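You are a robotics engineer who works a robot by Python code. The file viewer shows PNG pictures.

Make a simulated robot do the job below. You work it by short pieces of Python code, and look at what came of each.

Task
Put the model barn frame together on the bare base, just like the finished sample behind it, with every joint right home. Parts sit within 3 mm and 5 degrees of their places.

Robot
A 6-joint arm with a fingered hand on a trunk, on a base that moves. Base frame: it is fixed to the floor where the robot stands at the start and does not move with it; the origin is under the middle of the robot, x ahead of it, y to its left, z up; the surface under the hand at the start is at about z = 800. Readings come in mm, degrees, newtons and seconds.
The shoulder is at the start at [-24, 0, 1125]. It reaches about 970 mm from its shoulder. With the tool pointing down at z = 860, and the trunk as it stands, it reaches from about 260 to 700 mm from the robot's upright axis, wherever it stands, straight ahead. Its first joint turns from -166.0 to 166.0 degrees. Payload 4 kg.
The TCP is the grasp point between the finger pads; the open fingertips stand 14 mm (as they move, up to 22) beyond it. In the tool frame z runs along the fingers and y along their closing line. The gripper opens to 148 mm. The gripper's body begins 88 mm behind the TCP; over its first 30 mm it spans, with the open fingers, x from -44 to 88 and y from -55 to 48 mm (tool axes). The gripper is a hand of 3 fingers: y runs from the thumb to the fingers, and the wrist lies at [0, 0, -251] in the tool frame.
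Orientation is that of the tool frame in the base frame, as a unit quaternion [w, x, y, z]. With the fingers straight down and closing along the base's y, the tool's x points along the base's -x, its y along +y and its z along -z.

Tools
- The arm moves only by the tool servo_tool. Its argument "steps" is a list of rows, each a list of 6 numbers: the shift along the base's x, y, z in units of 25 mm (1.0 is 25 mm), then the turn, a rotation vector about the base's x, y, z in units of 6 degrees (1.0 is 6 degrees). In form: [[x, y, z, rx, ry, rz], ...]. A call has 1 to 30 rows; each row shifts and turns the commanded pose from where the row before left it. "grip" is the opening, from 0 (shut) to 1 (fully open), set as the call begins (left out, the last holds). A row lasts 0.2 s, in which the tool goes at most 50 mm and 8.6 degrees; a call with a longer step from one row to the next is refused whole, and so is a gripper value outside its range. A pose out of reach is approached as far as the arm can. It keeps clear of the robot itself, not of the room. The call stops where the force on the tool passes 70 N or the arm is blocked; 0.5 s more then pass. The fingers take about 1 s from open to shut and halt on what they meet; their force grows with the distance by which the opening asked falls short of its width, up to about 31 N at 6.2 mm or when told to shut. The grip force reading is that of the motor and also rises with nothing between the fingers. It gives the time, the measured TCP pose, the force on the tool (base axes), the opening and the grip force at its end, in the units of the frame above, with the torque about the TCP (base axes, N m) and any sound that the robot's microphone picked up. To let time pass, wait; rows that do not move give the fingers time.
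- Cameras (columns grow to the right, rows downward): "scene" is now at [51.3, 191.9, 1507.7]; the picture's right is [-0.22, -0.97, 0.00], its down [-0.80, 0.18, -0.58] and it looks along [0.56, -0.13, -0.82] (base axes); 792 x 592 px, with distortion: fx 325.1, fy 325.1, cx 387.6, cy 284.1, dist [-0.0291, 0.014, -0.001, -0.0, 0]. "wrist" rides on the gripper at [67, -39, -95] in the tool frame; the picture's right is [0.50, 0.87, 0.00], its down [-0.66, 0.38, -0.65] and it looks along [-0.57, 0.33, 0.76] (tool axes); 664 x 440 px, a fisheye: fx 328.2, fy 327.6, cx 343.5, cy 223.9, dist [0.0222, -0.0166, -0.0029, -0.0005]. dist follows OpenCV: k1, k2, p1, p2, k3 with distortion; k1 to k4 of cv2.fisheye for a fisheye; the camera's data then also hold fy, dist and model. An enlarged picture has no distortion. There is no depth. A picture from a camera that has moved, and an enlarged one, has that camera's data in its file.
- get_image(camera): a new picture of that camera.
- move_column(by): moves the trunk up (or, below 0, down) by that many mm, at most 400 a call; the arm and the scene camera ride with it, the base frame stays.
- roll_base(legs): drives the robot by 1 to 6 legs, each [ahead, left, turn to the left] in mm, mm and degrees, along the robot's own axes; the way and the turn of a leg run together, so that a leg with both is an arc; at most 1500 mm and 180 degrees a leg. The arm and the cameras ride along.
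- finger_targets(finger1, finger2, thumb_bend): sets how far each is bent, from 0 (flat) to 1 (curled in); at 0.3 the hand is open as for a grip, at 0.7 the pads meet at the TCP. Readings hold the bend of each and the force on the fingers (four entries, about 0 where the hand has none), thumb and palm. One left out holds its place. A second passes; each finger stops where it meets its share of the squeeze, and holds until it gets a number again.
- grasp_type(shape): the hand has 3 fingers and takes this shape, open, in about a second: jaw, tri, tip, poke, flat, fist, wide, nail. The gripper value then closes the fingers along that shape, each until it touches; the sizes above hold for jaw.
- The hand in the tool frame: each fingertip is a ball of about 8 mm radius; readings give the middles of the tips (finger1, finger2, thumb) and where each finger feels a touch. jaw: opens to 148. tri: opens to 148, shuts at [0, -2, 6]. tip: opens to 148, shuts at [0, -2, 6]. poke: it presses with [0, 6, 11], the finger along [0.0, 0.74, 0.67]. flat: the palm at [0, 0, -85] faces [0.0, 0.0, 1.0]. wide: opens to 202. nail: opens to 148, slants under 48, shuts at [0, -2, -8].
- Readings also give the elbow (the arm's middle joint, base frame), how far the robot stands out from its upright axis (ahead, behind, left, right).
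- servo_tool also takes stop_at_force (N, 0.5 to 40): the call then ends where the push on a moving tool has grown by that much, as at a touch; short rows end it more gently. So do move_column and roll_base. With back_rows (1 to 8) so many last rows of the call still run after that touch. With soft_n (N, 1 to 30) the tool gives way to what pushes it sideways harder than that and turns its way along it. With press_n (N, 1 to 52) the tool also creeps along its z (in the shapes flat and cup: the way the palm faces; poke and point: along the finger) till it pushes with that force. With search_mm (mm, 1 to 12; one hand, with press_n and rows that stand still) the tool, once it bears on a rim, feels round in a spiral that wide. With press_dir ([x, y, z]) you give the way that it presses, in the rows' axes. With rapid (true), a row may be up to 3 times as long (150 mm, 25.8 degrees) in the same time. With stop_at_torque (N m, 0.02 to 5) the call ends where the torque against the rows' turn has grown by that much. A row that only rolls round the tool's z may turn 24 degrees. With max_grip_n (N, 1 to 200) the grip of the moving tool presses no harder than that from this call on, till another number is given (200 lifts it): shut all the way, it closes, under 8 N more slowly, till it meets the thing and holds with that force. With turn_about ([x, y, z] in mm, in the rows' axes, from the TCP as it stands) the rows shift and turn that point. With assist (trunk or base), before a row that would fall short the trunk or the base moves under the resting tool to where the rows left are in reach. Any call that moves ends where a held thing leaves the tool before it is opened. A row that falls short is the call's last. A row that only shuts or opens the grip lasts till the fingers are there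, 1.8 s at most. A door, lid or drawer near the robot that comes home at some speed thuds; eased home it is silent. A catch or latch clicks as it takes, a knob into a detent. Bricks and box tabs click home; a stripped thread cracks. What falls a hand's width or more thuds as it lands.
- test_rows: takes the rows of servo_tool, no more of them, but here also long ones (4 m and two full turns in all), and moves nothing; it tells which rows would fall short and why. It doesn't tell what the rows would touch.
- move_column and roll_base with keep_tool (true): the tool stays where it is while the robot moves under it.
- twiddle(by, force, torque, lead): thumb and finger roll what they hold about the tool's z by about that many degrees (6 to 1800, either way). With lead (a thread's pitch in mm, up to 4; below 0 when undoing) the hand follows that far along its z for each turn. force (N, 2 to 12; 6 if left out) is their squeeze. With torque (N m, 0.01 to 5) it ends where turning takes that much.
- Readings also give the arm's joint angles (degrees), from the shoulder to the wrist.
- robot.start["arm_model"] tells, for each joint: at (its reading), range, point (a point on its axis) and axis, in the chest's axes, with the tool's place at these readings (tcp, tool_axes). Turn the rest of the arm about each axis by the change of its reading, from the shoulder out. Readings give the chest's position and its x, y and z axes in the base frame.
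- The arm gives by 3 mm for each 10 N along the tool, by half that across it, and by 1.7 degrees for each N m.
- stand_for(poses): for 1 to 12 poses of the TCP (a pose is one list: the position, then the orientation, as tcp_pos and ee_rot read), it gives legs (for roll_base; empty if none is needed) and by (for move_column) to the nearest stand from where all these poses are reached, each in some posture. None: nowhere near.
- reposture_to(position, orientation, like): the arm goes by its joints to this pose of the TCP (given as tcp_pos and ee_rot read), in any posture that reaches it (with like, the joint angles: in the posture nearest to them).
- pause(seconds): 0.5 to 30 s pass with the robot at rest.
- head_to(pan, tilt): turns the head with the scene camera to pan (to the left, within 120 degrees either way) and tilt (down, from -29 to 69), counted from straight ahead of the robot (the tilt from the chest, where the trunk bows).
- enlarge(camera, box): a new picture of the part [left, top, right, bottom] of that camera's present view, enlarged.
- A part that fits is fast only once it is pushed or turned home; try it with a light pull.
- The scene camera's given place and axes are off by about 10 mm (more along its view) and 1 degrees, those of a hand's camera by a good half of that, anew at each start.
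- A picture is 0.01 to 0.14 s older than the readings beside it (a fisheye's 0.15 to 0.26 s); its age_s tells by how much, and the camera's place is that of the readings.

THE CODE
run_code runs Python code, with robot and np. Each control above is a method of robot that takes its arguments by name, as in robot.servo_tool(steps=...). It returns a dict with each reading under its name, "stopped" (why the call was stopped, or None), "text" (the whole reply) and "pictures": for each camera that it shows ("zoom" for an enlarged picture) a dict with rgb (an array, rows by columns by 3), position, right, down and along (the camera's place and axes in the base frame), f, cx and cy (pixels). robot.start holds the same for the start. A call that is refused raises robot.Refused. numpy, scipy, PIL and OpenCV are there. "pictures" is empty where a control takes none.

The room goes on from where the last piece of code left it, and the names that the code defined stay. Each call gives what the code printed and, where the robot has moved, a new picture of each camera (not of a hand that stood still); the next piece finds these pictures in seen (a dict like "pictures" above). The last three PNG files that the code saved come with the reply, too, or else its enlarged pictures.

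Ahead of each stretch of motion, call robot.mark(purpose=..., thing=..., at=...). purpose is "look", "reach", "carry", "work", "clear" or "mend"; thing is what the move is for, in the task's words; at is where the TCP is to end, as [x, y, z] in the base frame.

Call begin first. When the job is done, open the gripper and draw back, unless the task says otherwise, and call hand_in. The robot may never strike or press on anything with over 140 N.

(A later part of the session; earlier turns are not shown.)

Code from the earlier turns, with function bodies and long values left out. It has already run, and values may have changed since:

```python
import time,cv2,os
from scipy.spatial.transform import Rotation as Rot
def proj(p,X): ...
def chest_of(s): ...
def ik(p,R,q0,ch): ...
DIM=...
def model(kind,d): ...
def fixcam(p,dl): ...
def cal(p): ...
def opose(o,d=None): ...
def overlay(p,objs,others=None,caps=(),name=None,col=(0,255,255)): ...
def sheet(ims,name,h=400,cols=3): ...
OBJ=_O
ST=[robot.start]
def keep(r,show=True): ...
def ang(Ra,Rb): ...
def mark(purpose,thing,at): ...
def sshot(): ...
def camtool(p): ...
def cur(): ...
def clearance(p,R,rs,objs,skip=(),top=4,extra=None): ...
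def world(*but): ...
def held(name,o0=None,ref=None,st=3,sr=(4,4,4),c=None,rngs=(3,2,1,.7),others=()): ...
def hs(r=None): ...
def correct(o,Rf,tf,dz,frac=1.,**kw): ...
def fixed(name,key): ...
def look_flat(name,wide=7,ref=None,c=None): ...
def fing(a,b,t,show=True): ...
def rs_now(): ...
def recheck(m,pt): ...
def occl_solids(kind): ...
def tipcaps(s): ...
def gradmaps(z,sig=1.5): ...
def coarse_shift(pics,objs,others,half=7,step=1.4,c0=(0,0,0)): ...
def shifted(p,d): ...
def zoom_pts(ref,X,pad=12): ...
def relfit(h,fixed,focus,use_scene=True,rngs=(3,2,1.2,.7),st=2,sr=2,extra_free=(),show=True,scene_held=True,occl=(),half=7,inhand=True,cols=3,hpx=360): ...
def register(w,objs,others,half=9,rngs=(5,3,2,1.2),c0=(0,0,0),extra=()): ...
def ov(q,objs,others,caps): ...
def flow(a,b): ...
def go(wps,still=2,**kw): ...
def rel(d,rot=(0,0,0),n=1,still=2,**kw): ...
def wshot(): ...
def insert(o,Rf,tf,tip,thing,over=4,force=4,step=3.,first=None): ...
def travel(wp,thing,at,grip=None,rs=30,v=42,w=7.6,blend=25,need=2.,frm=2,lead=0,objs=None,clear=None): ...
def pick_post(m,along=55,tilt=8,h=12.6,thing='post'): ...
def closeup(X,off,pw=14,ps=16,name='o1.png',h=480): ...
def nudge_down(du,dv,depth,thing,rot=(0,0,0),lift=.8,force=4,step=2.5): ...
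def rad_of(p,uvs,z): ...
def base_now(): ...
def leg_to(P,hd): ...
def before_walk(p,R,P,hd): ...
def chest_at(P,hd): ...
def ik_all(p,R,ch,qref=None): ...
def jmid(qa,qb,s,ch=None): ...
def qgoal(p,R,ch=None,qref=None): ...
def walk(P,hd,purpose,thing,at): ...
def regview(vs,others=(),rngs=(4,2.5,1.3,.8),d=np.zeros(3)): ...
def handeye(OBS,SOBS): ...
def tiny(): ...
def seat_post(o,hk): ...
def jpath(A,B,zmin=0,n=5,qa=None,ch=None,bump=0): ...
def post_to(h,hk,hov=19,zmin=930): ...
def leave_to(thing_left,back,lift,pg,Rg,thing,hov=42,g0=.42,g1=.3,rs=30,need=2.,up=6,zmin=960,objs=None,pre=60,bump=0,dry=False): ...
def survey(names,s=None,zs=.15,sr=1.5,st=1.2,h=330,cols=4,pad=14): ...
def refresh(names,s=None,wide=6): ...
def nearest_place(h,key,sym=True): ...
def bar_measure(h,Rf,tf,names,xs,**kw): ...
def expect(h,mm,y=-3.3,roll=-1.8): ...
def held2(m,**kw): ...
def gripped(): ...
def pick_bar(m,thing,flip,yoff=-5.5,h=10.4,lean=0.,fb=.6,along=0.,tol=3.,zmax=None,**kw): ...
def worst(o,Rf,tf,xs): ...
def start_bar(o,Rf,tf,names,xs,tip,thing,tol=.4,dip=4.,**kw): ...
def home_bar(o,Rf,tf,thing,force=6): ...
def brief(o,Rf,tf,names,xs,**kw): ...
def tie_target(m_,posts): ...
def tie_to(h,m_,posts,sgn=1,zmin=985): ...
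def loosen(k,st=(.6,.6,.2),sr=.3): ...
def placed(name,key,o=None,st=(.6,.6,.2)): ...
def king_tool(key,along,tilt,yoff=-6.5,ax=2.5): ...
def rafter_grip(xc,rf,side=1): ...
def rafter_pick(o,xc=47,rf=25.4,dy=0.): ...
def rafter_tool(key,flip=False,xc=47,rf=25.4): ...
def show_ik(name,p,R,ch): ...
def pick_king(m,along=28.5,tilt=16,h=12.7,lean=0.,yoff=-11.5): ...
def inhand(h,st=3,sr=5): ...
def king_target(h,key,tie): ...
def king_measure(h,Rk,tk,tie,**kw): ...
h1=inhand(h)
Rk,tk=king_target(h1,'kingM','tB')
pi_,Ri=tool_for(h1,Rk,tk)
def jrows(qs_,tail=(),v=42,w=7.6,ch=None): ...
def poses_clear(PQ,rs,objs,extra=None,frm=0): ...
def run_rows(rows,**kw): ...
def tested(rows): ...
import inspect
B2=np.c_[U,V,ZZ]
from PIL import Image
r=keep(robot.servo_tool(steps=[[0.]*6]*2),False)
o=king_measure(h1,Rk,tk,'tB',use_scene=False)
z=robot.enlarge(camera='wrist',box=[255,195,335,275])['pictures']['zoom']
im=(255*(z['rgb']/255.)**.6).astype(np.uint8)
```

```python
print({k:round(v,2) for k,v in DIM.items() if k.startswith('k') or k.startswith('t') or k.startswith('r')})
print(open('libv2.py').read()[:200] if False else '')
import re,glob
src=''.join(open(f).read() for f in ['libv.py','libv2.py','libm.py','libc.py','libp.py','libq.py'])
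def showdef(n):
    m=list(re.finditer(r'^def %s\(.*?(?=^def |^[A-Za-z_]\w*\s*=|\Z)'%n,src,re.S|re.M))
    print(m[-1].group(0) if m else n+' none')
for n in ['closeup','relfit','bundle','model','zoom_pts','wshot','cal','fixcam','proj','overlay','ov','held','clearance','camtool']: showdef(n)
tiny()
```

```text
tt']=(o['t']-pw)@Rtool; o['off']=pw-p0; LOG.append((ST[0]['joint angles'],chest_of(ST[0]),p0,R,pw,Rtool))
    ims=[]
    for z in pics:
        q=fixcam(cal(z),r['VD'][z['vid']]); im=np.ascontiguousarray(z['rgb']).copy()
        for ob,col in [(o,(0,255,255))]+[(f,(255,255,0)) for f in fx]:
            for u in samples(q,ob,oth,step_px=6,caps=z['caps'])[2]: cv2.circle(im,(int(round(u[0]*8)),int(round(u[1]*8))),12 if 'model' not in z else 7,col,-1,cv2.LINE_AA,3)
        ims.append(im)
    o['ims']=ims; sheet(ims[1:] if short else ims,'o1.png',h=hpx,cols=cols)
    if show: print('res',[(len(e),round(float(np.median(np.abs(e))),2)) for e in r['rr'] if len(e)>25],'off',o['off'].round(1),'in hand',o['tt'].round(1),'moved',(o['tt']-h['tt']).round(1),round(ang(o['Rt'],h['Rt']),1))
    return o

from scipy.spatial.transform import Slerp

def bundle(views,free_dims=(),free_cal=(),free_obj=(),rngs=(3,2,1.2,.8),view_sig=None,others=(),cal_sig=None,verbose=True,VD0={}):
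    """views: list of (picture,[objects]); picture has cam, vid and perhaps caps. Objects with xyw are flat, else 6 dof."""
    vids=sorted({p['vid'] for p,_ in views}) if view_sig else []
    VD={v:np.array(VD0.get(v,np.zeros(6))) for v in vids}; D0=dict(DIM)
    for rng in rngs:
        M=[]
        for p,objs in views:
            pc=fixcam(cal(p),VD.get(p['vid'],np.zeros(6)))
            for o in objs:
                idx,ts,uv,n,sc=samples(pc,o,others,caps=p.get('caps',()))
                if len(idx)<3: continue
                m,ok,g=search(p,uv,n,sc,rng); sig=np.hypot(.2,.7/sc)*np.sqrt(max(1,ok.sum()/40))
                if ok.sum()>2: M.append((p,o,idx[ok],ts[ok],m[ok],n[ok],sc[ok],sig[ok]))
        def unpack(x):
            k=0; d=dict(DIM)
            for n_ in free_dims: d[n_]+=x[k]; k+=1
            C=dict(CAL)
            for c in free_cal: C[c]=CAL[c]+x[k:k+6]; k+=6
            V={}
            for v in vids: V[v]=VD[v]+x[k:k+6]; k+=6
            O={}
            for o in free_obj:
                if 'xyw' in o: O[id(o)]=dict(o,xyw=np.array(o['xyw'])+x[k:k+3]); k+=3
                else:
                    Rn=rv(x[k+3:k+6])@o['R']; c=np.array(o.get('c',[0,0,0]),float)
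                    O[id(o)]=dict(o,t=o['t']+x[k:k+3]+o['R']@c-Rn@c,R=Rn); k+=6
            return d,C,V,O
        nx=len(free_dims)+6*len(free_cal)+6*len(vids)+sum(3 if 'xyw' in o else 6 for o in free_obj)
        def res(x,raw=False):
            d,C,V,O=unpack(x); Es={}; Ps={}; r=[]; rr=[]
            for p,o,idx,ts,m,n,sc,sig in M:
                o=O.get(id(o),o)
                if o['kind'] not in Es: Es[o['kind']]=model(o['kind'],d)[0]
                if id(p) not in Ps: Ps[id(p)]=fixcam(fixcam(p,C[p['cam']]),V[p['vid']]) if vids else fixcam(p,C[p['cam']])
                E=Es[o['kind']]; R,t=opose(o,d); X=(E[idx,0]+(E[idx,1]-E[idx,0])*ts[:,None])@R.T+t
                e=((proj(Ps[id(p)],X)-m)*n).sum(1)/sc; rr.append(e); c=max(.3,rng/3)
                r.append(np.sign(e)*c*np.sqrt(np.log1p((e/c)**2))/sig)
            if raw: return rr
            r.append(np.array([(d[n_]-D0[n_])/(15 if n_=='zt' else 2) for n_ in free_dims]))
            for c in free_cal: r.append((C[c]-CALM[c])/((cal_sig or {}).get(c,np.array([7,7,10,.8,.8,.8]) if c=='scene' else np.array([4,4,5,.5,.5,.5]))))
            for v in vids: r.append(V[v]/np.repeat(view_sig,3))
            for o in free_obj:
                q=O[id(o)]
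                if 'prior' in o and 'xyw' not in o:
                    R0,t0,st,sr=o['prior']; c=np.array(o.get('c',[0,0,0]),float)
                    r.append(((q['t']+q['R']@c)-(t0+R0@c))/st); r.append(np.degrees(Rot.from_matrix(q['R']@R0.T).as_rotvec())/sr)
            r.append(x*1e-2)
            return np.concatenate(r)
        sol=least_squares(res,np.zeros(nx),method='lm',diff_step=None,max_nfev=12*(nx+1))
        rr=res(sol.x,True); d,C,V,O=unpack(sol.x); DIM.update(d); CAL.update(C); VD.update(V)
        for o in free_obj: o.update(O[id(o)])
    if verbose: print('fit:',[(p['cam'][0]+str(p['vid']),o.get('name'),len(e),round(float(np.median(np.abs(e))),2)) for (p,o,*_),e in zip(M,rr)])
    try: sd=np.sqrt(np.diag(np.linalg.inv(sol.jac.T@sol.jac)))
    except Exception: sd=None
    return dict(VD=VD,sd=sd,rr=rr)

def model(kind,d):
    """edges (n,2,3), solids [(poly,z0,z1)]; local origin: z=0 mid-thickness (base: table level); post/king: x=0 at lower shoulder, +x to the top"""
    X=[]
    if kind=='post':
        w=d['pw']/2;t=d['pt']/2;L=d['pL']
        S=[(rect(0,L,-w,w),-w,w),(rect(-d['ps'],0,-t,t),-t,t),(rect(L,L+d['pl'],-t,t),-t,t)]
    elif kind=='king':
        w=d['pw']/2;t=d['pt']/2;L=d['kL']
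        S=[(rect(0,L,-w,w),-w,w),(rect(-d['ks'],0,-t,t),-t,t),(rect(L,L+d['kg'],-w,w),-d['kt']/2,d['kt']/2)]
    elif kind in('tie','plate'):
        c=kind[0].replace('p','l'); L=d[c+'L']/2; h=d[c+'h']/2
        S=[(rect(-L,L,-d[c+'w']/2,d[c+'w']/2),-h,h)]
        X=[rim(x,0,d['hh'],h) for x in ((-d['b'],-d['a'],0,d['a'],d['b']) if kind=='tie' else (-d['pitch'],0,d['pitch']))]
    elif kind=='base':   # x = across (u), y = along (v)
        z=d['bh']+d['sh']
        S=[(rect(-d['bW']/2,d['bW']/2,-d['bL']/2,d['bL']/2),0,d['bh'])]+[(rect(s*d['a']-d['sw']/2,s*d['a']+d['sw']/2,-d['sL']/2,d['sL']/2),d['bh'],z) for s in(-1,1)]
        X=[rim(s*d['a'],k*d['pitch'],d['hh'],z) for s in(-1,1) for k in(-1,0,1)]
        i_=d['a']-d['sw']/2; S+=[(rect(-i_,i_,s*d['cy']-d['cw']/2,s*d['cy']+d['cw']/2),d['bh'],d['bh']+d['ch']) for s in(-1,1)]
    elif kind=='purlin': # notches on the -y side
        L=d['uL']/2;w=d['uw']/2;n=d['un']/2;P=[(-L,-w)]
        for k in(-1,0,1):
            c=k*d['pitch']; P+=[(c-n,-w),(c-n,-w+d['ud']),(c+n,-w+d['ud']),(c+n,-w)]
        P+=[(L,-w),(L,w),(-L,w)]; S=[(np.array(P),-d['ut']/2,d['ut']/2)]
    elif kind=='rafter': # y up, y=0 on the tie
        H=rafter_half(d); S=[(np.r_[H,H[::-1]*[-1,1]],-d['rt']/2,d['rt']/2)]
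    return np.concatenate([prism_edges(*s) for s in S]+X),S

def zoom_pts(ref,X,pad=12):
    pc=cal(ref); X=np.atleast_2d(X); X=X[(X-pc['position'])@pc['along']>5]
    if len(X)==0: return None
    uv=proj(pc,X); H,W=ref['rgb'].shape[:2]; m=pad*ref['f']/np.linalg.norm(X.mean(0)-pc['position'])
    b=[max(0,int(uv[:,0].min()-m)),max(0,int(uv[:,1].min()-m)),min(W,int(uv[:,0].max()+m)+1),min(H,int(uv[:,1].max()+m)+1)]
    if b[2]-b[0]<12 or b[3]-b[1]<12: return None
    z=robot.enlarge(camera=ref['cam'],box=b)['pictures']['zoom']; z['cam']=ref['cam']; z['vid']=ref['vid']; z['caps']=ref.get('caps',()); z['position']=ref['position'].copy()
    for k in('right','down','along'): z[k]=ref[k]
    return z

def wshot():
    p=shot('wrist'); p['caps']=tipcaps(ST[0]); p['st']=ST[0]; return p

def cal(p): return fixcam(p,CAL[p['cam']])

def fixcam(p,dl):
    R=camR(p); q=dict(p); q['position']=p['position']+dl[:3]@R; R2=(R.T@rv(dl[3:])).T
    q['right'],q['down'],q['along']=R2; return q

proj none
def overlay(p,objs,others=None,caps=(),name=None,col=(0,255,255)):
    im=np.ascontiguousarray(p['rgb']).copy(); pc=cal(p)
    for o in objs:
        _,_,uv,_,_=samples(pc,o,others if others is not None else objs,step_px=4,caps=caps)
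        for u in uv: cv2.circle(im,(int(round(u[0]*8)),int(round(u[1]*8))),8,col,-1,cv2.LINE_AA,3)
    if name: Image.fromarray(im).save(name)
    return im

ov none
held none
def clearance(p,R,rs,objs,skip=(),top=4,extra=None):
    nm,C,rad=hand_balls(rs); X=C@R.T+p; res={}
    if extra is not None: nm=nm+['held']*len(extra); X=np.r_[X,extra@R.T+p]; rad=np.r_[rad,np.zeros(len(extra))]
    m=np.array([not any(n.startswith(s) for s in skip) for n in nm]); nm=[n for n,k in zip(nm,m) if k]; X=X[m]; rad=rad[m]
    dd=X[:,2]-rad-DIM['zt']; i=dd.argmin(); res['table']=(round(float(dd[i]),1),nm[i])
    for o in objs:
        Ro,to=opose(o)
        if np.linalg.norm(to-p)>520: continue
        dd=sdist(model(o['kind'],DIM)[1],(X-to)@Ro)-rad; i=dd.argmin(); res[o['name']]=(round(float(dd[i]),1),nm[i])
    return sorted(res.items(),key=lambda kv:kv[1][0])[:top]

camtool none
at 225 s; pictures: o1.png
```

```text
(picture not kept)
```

```python
print({k:round(v,2) for k,v in DIM.items()})
showdef('relfit'); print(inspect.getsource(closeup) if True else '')
```

```text
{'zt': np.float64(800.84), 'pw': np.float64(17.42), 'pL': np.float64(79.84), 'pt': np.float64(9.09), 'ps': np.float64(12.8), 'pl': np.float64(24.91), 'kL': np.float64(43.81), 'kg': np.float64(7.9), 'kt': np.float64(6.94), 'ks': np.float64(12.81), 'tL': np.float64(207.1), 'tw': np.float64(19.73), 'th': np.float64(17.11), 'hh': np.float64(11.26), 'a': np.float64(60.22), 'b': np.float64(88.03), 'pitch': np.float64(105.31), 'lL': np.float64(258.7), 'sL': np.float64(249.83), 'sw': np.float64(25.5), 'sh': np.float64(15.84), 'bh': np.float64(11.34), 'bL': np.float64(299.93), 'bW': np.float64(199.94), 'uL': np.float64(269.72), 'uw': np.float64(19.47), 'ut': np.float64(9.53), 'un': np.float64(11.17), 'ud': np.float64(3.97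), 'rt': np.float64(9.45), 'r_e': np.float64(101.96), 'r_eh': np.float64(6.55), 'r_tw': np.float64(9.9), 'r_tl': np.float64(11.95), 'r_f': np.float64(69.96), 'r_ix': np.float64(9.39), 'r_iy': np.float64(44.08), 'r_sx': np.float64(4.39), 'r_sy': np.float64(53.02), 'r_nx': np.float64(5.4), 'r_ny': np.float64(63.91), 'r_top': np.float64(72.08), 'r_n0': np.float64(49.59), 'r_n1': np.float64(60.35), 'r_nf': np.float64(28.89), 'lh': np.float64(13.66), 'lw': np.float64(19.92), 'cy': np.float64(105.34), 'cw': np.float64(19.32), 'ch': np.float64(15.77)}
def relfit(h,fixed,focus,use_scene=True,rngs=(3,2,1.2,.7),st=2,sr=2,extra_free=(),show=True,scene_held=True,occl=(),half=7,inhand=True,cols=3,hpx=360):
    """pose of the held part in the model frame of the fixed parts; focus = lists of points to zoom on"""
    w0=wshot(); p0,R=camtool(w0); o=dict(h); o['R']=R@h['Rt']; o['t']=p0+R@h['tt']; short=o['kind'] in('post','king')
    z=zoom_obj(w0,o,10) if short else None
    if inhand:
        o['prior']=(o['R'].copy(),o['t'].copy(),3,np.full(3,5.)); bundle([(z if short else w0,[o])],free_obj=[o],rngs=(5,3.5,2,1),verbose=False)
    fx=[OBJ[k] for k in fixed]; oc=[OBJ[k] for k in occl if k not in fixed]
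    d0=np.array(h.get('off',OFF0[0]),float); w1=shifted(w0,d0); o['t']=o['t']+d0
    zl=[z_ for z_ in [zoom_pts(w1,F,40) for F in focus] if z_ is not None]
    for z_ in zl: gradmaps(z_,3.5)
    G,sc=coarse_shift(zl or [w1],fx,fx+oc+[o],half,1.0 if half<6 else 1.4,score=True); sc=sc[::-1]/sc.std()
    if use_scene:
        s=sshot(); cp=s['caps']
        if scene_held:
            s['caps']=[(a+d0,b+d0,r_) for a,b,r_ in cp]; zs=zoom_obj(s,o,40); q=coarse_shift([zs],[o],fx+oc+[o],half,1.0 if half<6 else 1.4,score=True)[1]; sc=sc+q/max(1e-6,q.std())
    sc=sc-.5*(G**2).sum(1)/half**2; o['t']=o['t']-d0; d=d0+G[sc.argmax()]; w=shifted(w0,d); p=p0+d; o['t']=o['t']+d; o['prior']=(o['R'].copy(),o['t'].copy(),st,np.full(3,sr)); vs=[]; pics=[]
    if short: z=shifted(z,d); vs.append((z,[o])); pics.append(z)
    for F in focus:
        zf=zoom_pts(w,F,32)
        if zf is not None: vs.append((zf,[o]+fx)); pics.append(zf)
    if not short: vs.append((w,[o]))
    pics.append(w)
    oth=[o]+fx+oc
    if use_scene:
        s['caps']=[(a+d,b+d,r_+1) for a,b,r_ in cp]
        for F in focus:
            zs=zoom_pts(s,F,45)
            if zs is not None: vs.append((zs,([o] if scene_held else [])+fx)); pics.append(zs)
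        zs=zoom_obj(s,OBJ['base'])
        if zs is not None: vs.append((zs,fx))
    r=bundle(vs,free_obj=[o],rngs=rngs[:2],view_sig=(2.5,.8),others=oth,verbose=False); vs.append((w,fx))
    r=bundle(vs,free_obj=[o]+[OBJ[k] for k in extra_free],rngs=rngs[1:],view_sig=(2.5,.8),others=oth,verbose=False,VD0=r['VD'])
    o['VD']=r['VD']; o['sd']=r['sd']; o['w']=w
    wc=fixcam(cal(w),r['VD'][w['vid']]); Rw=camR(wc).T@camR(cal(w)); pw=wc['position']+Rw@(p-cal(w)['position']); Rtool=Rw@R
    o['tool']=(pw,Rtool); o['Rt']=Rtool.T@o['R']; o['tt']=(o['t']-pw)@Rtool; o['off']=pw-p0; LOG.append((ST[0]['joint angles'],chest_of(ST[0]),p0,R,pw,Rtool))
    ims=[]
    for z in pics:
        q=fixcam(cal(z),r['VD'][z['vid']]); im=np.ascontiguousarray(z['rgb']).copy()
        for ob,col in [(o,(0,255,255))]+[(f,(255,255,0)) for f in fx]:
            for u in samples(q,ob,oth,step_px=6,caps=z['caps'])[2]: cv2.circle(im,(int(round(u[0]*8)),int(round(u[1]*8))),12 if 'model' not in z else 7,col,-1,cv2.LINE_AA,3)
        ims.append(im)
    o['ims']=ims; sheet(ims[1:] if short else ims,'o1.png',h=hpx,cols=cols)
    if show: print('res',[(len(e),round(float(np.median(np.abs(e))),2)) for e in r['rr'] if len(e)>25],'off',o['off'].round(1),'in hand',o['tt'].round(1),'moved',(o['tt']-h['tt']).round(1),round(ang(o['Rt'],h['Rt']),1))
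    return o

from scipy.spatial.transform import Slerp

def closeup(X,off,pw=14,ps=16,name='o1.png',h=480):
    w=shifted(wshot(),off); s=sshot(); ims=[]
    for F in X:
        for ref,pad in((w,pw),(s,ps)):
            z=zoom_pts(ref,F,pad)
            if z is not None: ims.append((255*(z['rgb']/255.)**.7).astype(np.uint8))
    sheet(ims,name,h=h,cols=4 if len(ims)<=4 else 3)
at 225 s; pictures: none, as the robot has not moved
```

```python
def wire(o,X,pad,objs,gam=.55,extra=()):
    w=o['w']; z=zoom_pts(w,X,pad); q=fixcam(cal(z),o['VD'][z['vid']]); im=np.ascontiguousarray((255*(z['rgb']/255.)**gam).astype(np.uint8))
    for ob,col in objs:
        E=model(ob['kind'],DIM)[0]; R,t=opose(ob)
        for a,b in E@R.T+t:
            P=a+(b-a)*np.linspace(0,1,max(3,int(np.linalg.norm(b-a)*1.2)))[:,None]
            P=P[np.linalg.norm(P-np.mean(np.atleast_2d(X),0),axis=1)<pad*1.6]
            if len(P):
                for u in proj(q,P): cv2.circle(im,(int(round(u[0]*8)),int(round(u[1]*8))),9,col,-1,cv2.LINE_AA,3)
    return im,q,z
im,q,z=wire(o,[tk+[0,0,4]],14,[(o,(0,255,255)),(OBJ['tB'],(255,255,0))])
print((q['position']-tk)@B2, z['rgb'].shape)
sheet([im,(255*(z['rgb']/255.)**.55).astype(np.uint8)],'o1.png',h=664)
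```

```text
[-82.67  19.82 131.1 ] (664, 664, 3)
at 225 s; pictures: o1.png
```

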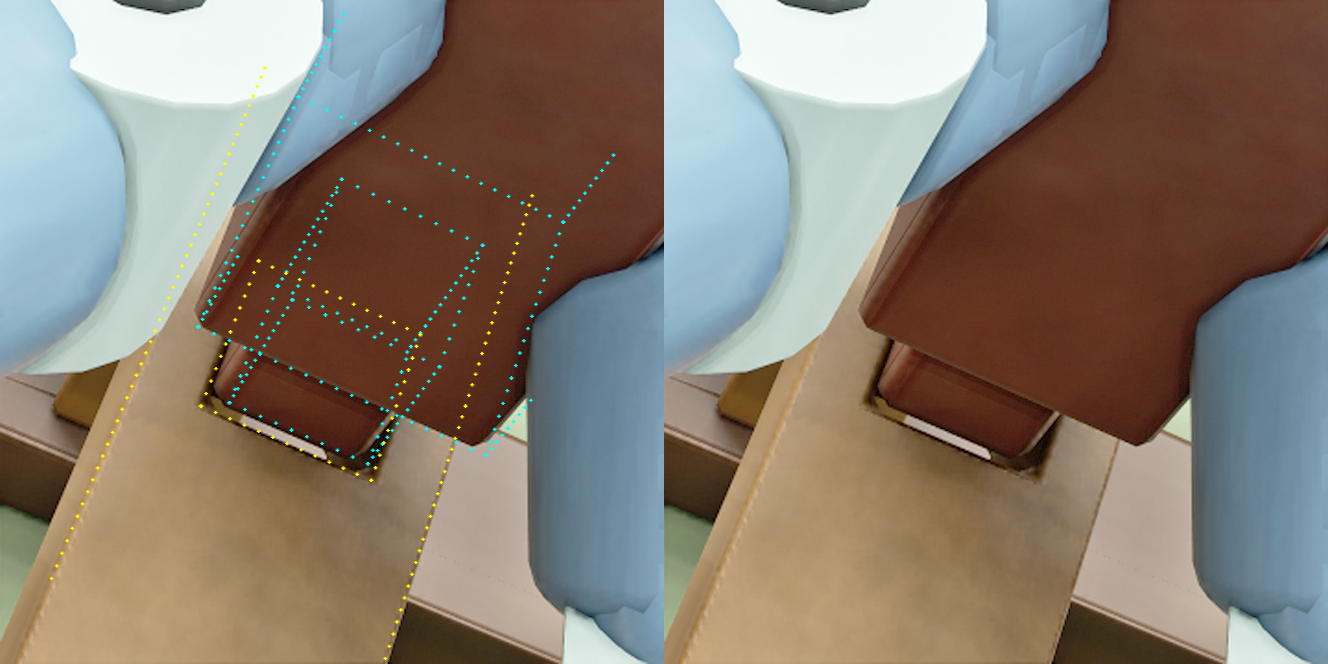

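```python
dd=nudge_down(0.1,-.75,17.5,'king post',lift=.4,force=4)
r=keep(robot.servo_tool(steps=[[0.]*6]*2),False); print(r['force'],r['finger forces'])
h1.update(Rt=o['Rt'],tt=o['tt'])
o=king_measure(h1,Rk,tk,'tB',use_scene=False)
im,q,z=wire(o,[tk+[0,0,4]],18,[(o,(0,255,255)),(OBJ['tB'],(255,255,0))])
sheet([im,(255*(z['rgb']/255.)**.55).astype(np.uint8)],'o1.png',h=500)
```

```text
went [ -0.3  -1.6 -12.4] F [-0.5, 0.3, -0.1] stopped in row 10:
[0.3, 0.1, 0.4] [3.8, 5.5, 0.0, 0.1, 9.3, 0.1]
res [(87, 0.17), (86, 0.16), (37, 0.03), (56, 0.04), (27, 0.06), (137, 0.39), (102, 0.18), (48, 0.21), (64, 0.18)] off [-0.7 -1.5 -2.3] in hand [-23.2  -9.7  13.3] moved [ 1.1 -0.3 -1.3] 1.1
to go (u,v,z) [ 2.02  0.86 -3.77] turn (u,v,z) [ 1.92 -0.06  2.44]
at 228 s; pictures: scene, wrist, o1.png
```

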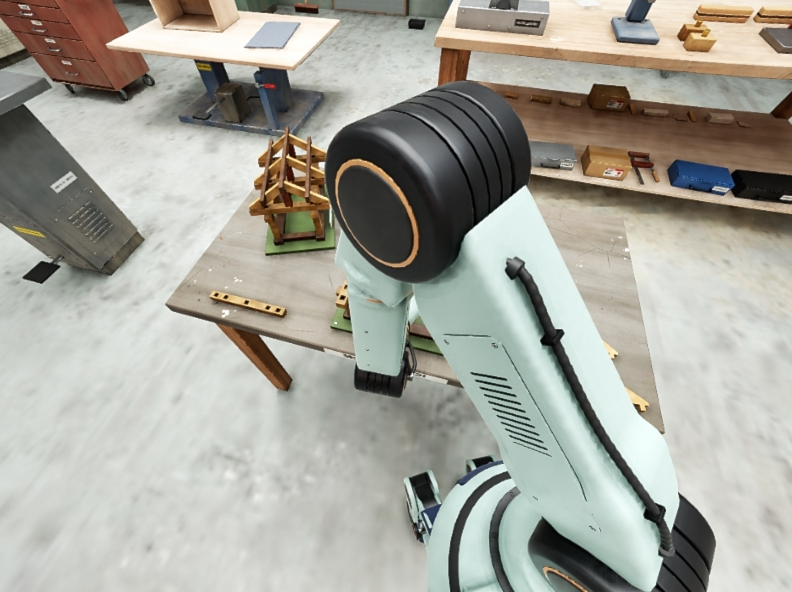

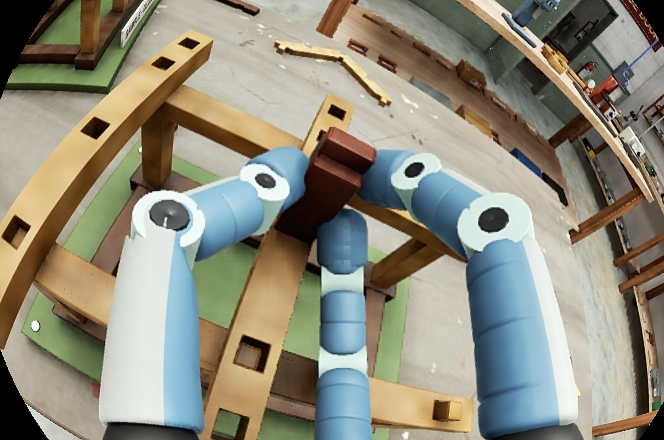

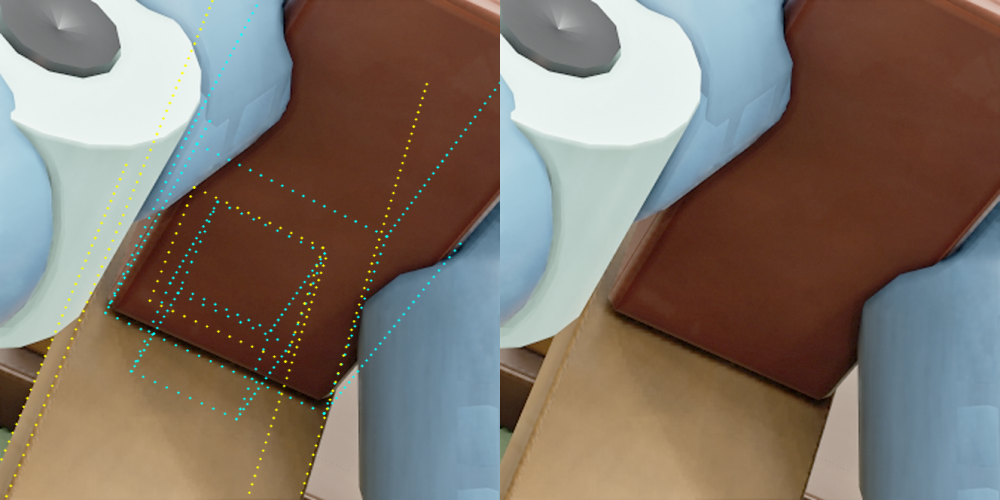

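```python
fixed('k3','kingM'); OBJ['k3']['R']=Rk.copy(); OBJ['k3']['t']=tk.copy(); loosen('k3',(.6,.6,.2))
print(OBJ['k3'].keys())
ch=chest_of(ST[0]); 
pg,Rg=rafter_pick(OBJ['r3']); show_ik('r3 grasp',pg,Rg,ch); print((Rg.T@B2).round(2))
for fl in (False,True):
    pt_,Rt_=rafter_tool('rafterM',fl); show_ik('rafterM %s'%fl,pt_,Rt_,ch); print((Rt_.T@B2).round(2))
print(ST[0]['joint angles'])
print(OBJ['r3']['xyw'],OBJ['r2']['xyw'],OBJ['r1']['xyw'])
for n in ['hand_balls','rs_now','fing','gripped','look_flat','walk','plan','qgoal','ik_all','rafter_half','sample','_go','go','places','fixed','loosen','world']: showdef(n)
tiny()
```

```text
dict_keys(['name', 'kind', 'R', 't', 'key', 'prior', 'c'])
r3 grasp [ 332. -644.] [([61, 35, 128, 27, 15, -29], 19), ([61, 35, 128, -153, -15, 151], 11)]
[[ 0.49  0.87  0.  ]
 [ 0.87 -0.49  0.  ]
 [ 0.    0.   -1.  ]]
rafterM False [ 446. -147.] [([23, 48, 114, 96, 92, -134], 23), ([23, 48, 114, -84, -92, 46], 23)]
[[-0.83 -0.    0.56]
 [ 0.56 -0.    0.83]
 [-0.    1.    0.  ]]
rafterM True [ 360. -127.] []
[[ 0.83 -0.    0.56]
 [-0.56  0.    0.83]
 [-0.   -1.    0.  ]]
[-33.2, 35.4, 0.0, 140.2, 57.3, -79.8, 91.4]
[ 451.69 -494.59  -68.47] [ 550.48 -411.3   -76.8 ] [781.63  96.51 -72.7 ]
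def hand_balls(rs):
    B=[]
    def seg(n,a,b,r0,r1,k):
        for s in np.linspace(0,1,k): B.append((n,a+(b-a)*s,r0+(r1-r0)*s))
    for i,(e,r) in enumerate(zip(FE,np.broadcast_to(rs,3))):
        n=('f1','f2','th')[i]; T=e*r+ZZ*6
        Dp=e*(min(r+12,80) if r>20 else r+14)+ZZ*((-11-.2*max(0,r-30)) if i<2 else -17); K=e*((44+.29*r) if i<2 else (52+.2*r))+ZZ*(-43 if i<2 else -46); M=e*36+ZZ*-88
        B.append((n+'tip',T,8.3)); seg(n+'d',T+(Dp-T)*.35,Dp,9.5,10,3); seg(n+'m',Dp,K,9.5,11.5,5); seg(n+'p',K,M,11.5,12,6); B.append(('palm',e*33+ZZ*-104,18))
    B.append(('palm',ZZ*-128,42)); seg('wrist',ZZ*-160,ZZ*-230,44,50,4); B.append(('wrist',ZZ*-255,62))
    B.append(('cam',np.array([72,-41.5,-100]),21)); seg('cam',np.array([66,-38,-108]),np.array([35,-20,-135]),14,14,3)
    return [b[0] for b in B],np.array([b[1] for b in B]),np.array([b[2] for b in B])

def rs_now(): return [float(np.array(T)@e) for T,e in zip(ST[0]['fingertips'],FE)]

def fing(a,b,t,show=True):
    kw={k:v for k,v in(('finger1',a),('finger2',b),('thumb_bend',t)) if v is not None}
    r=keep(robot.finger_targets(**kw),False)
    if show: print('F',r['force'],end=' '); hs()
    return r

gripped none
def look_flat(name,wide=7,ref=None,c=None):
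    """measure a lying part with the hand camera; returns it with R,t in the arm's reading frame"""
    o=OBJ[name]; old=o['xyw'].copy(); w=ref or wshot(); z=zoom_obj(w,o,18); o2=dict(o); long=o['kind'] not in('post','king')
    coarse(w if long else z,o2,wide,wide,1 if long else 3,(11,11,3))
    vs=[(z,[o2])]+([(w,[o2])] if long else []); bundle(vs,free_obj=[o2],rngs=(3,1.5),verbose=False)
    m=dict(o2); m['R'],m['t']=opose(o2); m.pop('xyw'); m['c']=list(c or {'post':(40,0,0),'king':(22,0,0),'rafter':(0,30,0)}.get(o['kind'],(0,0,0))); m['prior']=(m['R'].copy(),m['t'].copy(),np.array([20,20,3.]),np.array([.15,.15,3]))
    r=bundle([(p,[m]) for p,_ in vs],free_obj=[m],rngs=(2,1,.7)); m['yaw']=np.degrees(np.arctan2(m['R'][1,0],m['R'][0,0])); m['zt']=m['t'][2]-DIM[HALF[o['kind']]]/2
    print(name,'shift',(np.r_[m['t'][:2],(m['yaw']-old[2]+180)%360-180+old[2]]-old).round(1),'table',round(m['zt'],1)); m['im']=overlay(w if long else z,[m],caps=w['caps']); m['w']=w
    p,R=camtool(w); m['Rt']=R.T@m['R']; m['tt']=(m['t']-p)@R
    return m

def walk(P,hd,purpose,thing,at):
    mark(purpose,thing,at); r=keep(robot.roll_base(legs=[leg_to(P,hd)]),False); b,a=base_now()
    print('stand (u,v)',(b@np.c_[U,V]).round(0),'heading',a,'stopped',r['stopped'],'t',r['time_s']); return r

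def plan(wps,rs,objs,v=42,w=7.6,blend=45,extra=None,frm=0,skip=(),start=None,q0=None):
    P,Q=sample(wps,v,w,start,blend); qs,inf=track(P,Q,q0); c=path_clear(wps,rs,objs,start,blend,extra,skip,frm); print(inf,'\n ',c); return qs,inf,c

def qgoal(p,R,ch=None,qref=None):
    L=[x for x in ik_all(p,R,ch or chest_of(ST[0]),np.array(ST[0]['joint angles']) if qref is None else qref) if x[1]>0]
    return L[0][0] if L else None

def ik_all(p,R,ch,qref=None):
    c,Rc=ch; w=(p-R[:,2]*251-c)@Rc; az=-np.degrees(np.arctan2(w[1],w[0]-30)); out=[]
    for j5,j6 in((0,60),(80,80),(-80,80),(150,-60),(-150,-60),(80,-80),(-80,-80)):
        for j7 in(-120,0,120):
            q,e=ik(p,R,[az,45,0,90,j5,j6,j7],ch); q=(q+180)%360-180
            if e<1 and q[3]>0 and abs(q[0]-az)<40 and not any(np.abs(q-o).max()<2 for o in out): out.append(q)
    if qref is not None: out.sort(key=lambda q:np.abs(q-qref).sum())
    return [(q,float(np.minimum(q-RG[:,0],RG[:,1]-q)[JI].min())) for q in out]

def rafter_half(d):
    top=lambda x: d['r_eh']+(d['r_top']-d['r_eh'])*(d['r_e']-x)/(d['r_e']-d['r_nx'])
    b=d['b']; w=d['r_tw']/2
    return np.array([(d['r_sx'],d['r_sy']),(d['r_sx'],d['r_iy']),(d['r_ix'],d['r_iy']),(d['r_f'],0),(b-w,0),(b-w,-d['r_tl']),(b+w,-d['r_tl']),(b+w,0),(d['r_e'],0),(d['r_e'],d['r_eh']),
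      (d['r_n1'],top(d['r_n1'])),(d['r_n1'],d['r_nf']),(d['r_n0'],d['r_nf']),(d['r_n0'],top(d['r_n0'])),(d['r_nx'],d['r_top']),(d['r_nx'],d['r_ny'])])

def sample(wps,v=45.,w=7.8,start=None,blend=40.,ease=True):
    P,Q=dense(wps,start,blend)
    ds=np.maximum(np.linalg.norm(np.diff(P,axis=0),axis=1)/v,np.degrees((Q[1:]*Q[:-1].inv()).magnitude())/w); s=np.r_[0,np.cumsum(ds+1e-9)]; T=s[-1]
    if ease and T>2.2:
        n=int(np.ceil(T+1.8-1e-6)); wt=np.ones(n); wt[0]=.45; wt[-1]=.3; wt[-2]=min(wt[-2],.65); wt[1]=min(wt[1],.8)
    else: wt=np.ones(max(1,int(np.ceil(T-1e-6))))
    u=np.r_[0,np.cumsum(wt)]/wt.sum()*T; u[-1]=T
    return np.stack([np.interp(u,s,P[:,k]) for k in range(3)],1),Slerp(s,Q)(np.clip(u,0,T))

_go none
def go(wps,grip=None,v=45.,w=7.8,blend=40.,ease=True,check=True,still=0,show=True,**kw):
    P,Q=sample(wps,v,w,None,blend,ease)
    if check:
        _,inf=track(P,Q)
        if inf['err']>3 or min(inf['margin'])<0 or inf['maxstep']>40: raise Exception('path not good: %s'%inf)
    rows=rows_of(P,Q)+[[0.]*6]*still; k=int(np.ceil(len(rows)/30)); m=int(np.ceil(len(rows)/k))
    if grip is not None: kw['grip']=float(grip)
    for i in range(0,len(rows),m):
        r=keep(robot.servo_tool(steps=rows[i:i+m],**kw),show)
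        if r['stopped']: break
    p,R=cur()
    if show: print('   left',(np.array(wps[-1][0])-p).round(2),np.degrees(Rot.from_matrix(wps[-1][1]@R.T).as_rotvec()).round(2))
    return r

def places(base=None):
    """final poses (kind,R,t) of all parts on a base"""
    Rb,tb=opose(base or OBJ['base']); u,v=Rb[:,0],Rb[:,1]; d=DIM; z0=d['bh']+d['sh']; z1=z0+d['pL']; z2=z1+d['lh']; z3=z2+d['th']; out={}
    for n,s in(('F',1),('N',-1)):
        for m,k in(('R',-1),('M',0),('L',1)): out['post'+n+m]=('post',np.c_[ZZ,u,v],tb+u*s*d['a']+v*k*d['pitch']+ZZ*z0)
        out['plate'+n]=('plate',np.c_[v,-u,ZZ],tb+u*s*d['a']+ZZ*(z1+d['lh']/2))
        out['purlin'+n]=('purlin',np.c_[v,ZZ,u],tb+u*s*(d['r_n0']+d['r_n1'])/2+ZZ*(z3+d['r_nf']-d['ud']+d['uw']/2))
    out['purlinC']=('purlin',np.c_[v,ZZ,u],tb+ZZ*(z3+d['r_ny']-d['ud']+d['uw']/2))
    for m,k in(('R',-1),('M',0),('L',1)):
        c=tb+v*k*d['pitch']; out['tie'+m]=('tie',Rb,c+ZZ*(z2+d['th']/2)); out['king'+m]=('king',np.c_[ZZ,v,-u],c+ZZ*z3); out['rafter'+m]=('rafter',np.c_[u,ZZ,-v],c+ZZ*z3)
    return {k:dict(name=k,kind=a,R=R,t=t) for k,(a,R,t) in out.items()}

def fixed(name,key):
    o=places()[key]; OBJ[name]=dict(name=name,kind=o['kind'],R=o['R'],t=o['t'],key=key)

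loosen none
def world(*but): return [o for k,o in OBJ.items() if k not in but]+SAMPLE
at 228 s; pictures: o1.png
```

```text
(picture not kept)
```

```python
pw,Rw=o['tool']; p0,R0=cur(); print(rs_now())
for rs in ([12.6,12.6,25],[19,19,34],[22,19,34],[30,30,30]):
    print(rs,clearance(pw,Rw,rs,world(),top=5))
def jrows2(pre,qs_,tail=(),**kw):
    """like jrows, but first through the Cartesian poses of pre"""
    ch=kw.get('ch') or chest_of(ST[0]); q=ik(*cur(),ST[0]['joint angles'],ch)[0]; L=[]
    for p,R in pre: q=ik(p,R,q,ch)[0]; L.append(q)
    return jrows(L+list(qs_),tail,**kw)
pg,Rg=rafter_pick(OBJ['r3'],dy=3)
hov=(pg+[0,0,42],Rg); qh=ik(pg+[0,0,100],Rg,[61,35,0,128,27,15,-29],ch)[0]; print(qh.round(0))
b1=p0+R0@[0,0,-22]+[0,0,14]; b2=p0+R0@[0,0,-30]+[0,0,55]
q2=ik(b2,R0,ST[0]['joint angles'],ch)[0]; print(q2.round(0))
for f,dq1 in ((.5,0),(.5,-8),(.5,-14),(.4,-14),(.4,-20)):
    qm=q2+(qh-q2)*f; qm[1]+=dq1
    rows,PQ,qq=jrows2([(b1,R0),(b2,R0)],[qm,qh],[hov])
    print(f,dq1,len(rows),PQ[0][:,2].max().round(),poses_clear(PQ,[19,19,34],world(),frm=2),poses_clear(PQ,[33]*3,world(),frm=12)[:2])
tiny()
```

```text
[14.577945491468364, 10.9870489570875, 21.5]
[12.6, 12.6, 25] [('k3', (-3.0, 'thtip')), ('l2', (5.1, 'f2m')), ('tB', (7.6, 'f2d')), ('pE', (20.9, 'f2m')), ('pF', (51.4, 'f2m'))]
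[19, 19, 34] [('k3', (3.2, 'f2tip')), ('l2', (3.5, 'f2m')), ('tB', (6.4, 'f2d')), ('pE', (21.7, 'f2m')), ('pF', (50.4, 'f2m'))]
[22, 19, 34] [('k3', (3.2, 'f2tip')), ('l2', (3.5, 'f2m')), ('tB', (6.4, 'f2d')), ('pE', (21.7, 'f2m')), ('pF', (50.4, 'f2m'))]
[30, 30, 30] [('l2', (0.8, 'f2m')), ('k3', (2.0, 'thtip')), ('tB', (7.5, 'f2tip')), ('pE', (23.4, 'f2m')), ('pF', (48.7, 'f2m'))]
[ 63.  20.   0. 128.  14.  29. -17.]
[-39.  23.   0. 145.  64. -77.  84.]
0.5 0 20 1023.0 [('l1', (-14.0, 'thd', '51/126')), ('pC', (-12.1, 'thd', '47/126')), ('k3', (-9.5, 'thd', '25/126')), ('tB', (14.7, 'f2d', '2/126'))] [('l1', (-13.7, 'thd', '51/126')), ('pC', (-13.0, 'thd', '47/126'))]
0.5 -8 20 1025.0 [('k3', (3.0, 'thd', '28/126')), ('tB', (14.7, 'f2d', '2/126')), ('l2', (16.8, 'f2m', '2/126')), ('pE', (24.4, 'f2m', '2/126'))] [('k3', (3.4, 'thd', '28/126')), ('pC', (26.9, 'f2tip', '38/126'))]
0.5 -14 20 1027.0 [('k3', (4.8, 'f1tip', '2/126')), ('tB', (14.7, 'f2d', '2/126')), ('l2', (16.8, 'f2m', '2/126')), ('pE', (24.4, 'f2m', '2/126'))] [('k3', (17.0, 'thd', '25/126')), ('r3', (34.9, 'f1tip', '126/126'))]
0.4 -14 20 1040.0 [('k3', (4.8, 'f1tip', '2/126')), ('tB', (14.7, 'f2d', '2/126')), ('l2', (16.8, 'f2m', '2/126')), ('pE', (24.4, 'f2m', '2/126'))] [('k3', (23.5, 'thtip', '22/126')), ('r3', (34.9, 'f1tip', '126/126'))]
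0.4 -20 21 1090.0 [('k3', (4.8, 'f1tip', '2/126')), ('tB', (14.7, 'f2d', '2/126')), ('l2', (16.8, 'f2m', '2/126')), ('pE', (24.4, 'f2m', '2/126'))] [('k3', (25.4, 'f2tip', '12/126')), ('r3', (34.9, 'f1tip', '126/126'))]
at 228 s; pictures: o1.png
```

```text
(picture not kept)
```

```python
qm=q2+(qh-q2)*.4; qm[1]+=-14
rows,PQ,qq=jrows2([(b1,R0),(b2,R0)],[qm,qh],[hov])
if tested(rows):
    mark('clear','king post',b2); fing(.635,.64,.555)
    r=go([(b1,R0),(p0+R0@[0,0,-27]+[0,0,36],R0)],v=18,still=0,show=False,blend=10,ease=False); print(r['force'],r['finger forces'],r['stopped'])
    rows,PQ,qq=jrows2([(b2,R0)],[qm,qh],[hov]); c=poses_clear(PQ,[33]*3,world(),frm=2); print(c)
    if c[0][1][0]>6 and not r['stopped']:
        mark('reach','rafter pair',pg); r=run_rows(rows,grip=.338); print((hov[0]-cur()[0]).round(1),ang(cur()[1],Rg)); hs()
        m=look_flat('r3'); ims=survey(['k3','tB','tC']); sheet([m['im']]+ims,'o1.png',h=330,cols=4)
```

```text
20 rows: every row is in reach
F [0.7, -0.8, 1.6] {'bend': [0.63, 0.64, 0.55], 'finger forces': [0.0, 0.0, 0.1, 0.1, 0.0, 0.1], 'fingertips': [[17.3, 10.9, 6.4], [-16.3, 10.0, 6.2], [-0.3, -35.8, 6.6]], 'touch': None}
[0.2, -0.1, 0.4] [0.0, 0.0, 0.1, 0.1, 0.0, 0.0] None
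[('k3', (23.5, 'thtip', '13/117')), ('r3', (37.1, 'f2tip', '117/117')), ('r2', (43.9, 'f1tip', '117/117')), ('table', (44.6, 'f2tip', '117/117'))]
F [-0.2, -0.1, -0.4] ff [0.1, 0.0, 0.1, 0.0, 0.0, 0.0] None q [61.7, 29.0, 0.0, 128.7, 20.6, 19.6, -23.1] t 234.7
[2.7 1.1 3. ] 0.26908962910030304
{'bend': [0.56, 0.56, 0.57], 'finger forces': [0.1, 0.0, 0.1, 0.0, 0.0, 0.0], 'fingertips': [[28.6, 16.3, 6.2], [-29.3, 16.8, 5.1], [0.9, -32.9, 5.9]], 'touch': None}
fit: [('w173', 'r3', 163, 0.07), ('w173', 'r3', 112, 0.2)]
r3 shift [0.5 1.5 0. ] table 800.6
kingM off [1.3 0.2 0. ] turn [-0.2  0.2 -0.7] | tieM off [1.2 0.1 0. ] turn [-0.5 -0.4 -0.1] | tieL off [1.2 0.5 0. ] turn [-0.2 -0.4 -0.2] |
at 235 s; pictures: scene, wrist, o1.png
```

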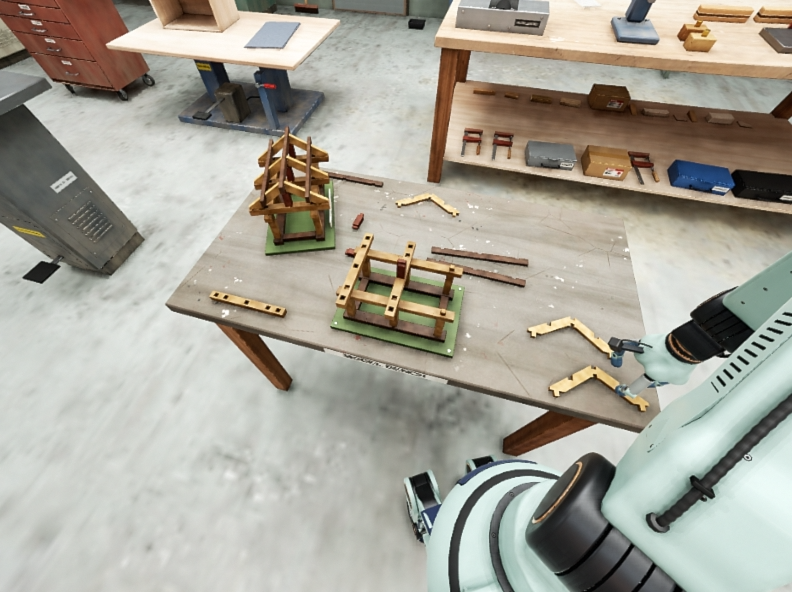

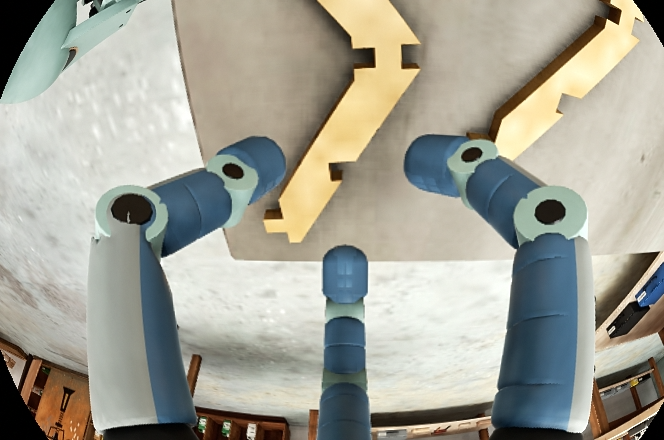

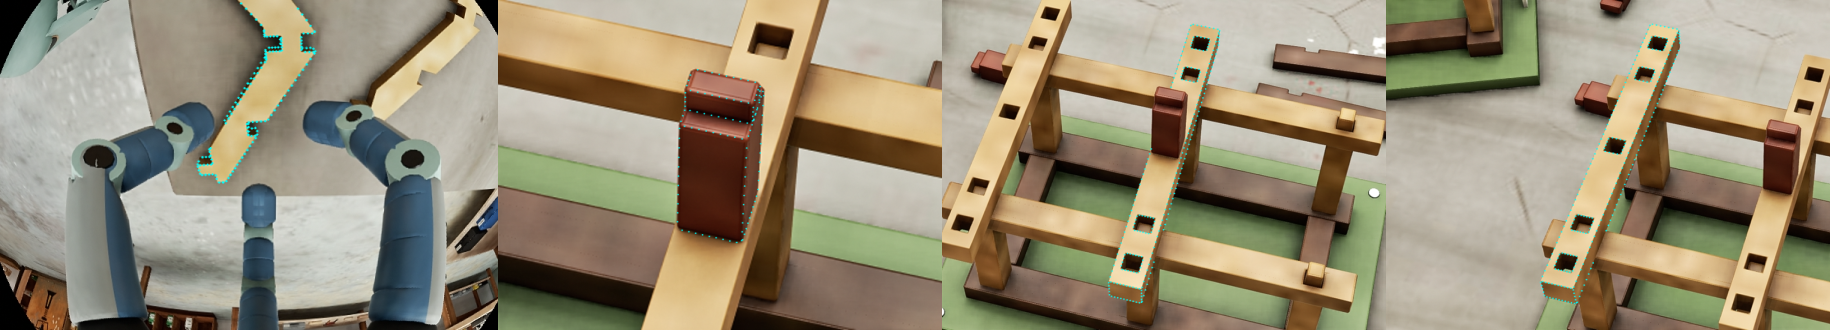

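```python
def tiph(zt):
    p,R=cur(); return np.array([(p+R@np.array(T))[2]-zt for T in ST[0]['fingertips']])
def rafter_down(m,xc=47,dy=3,dz=.3,**kw):
    pg,Rg=rafter_pick(m,xc,dy=dy); pg=pg+[0,0,dz]; mark('reach','rafter pair',pg)
    r=go([(pg+[0,0,18],Rg),(pg,Rg)],v=14,blend=8,show=False,**kw); print('F',r['force'],'ff',r['finger forces'],r['stopped'])
    pr,Rr=rafter_grip(xc,25.4); mm=recheck(m,pr); p,R=camtool(wshot())
    print('tips (model)',[round(float((p+R@[T[0],T[1],6])[2]-mm['zt']),1) for T in ST[0]['fingertips']],'read',tiph(mm['zt']).round(1),'turn',np.degrees(Rot.from_matrix(mm['Rt']@Rr).as_rotvec()).round(1)); return mm
mm=rafter_down(m,max_grip_n=18)
z=robot.enlarge(camera='wrist',box=[230,110,450,300])['pictures']['zoom']
s=sshot(); zs=zoom_pts(s,[cur()[0]],45)
sheet([mm['im'],z['rgb'],zs['rgb']],'o1.png',h=400)
```

```text
F [-0.4, -0.5, 0.2] ff [0.0, 0.0, 0.0, 0.0, 0.0, 0.0] None
fit: [('w175', 'r3', 166, 0.07), ('w175', 'r3', 138, 0.1)]
grasp point in tool [-1.  -4.6  0. ] tip height 8.6 axis [-0.83  0.56  0.  ]
tips (model) [8.7, 8.6, 8.6] read [8.5 9.5 8.7] turn [0.  0.  0.4]
at 236 s; pictures: scene, wrist, o1.png
```

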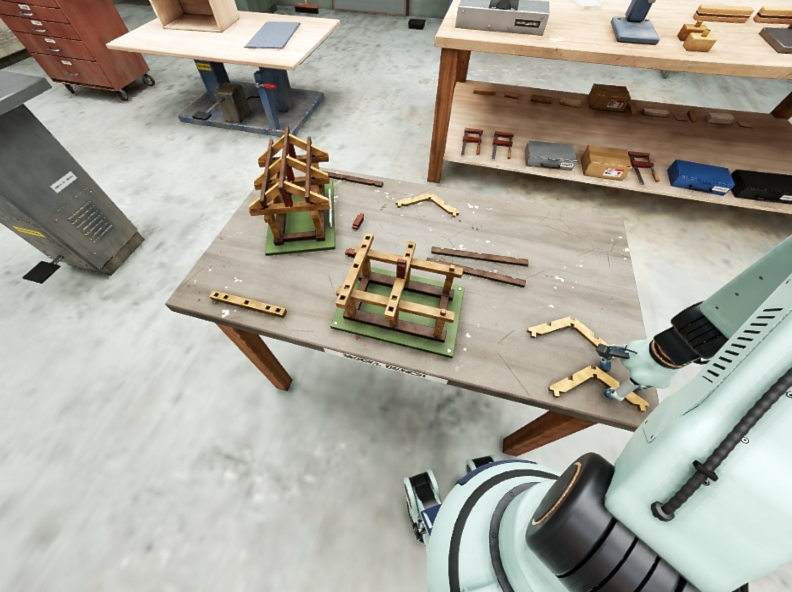

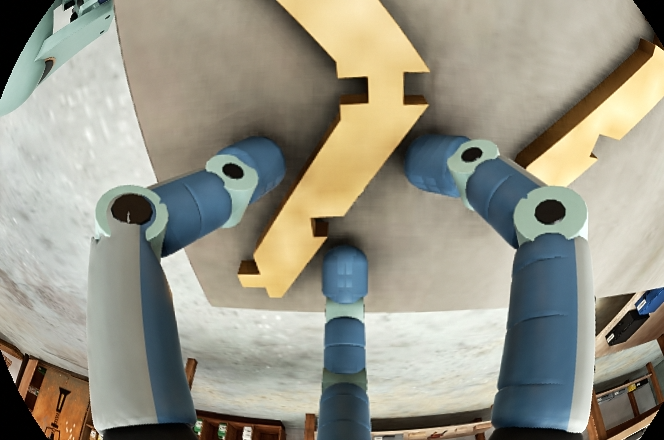

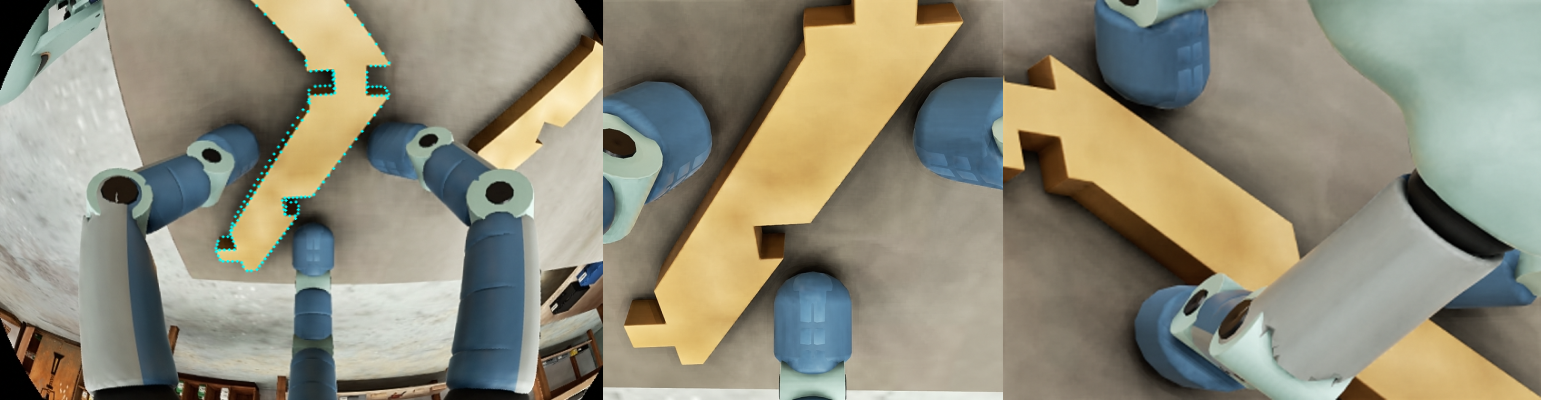

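```python
mark('reach','rafter pair',cur()[0]); r=fing(.605,.605,.8); print(gripped())
w=wshot(); pr,Rr=rafter_grip(47,25.4)
h=dict(mm); h['name']='r3'; h=inhand(h); print((h['tt']+h['Rt']@pr).round(1),np.degrees(Rot.from_matrix(h['Rt']@Rr).as_rotvec()).round(1))
sheet([h['im']],'o1.png',h=440)
```

```text
F [0.1, 0.0, 2.9] {'bend': [0.59, 0.59, 0.67], 'finger forces': [7.2, 7.7, 0.0, 0.0, 16.2, 0.0], 'fingertips': [[23.4, 16.4, 6.1], [-22.4, 15.6, 6.6], [0.0, -17.8, 7.5]], 'touch': [[22.2, 9.7, 5.9], [-22.7, 10.0, 5.4], [0.1, -12.0, 8.4]]}
True
fit: [('w179', 'r3', 55, 0.19), ('w179', 'r3', 46, 0.32)]
in hand [ 16.5 -60.    8.8] axis [-0.83  0.55 -0.04] turned 4.4
[ 1.8 -4.7 -5.4] [-4.4 -0.1  0.5]
at 237 s; pictures: scene, wrist, o1.png
```

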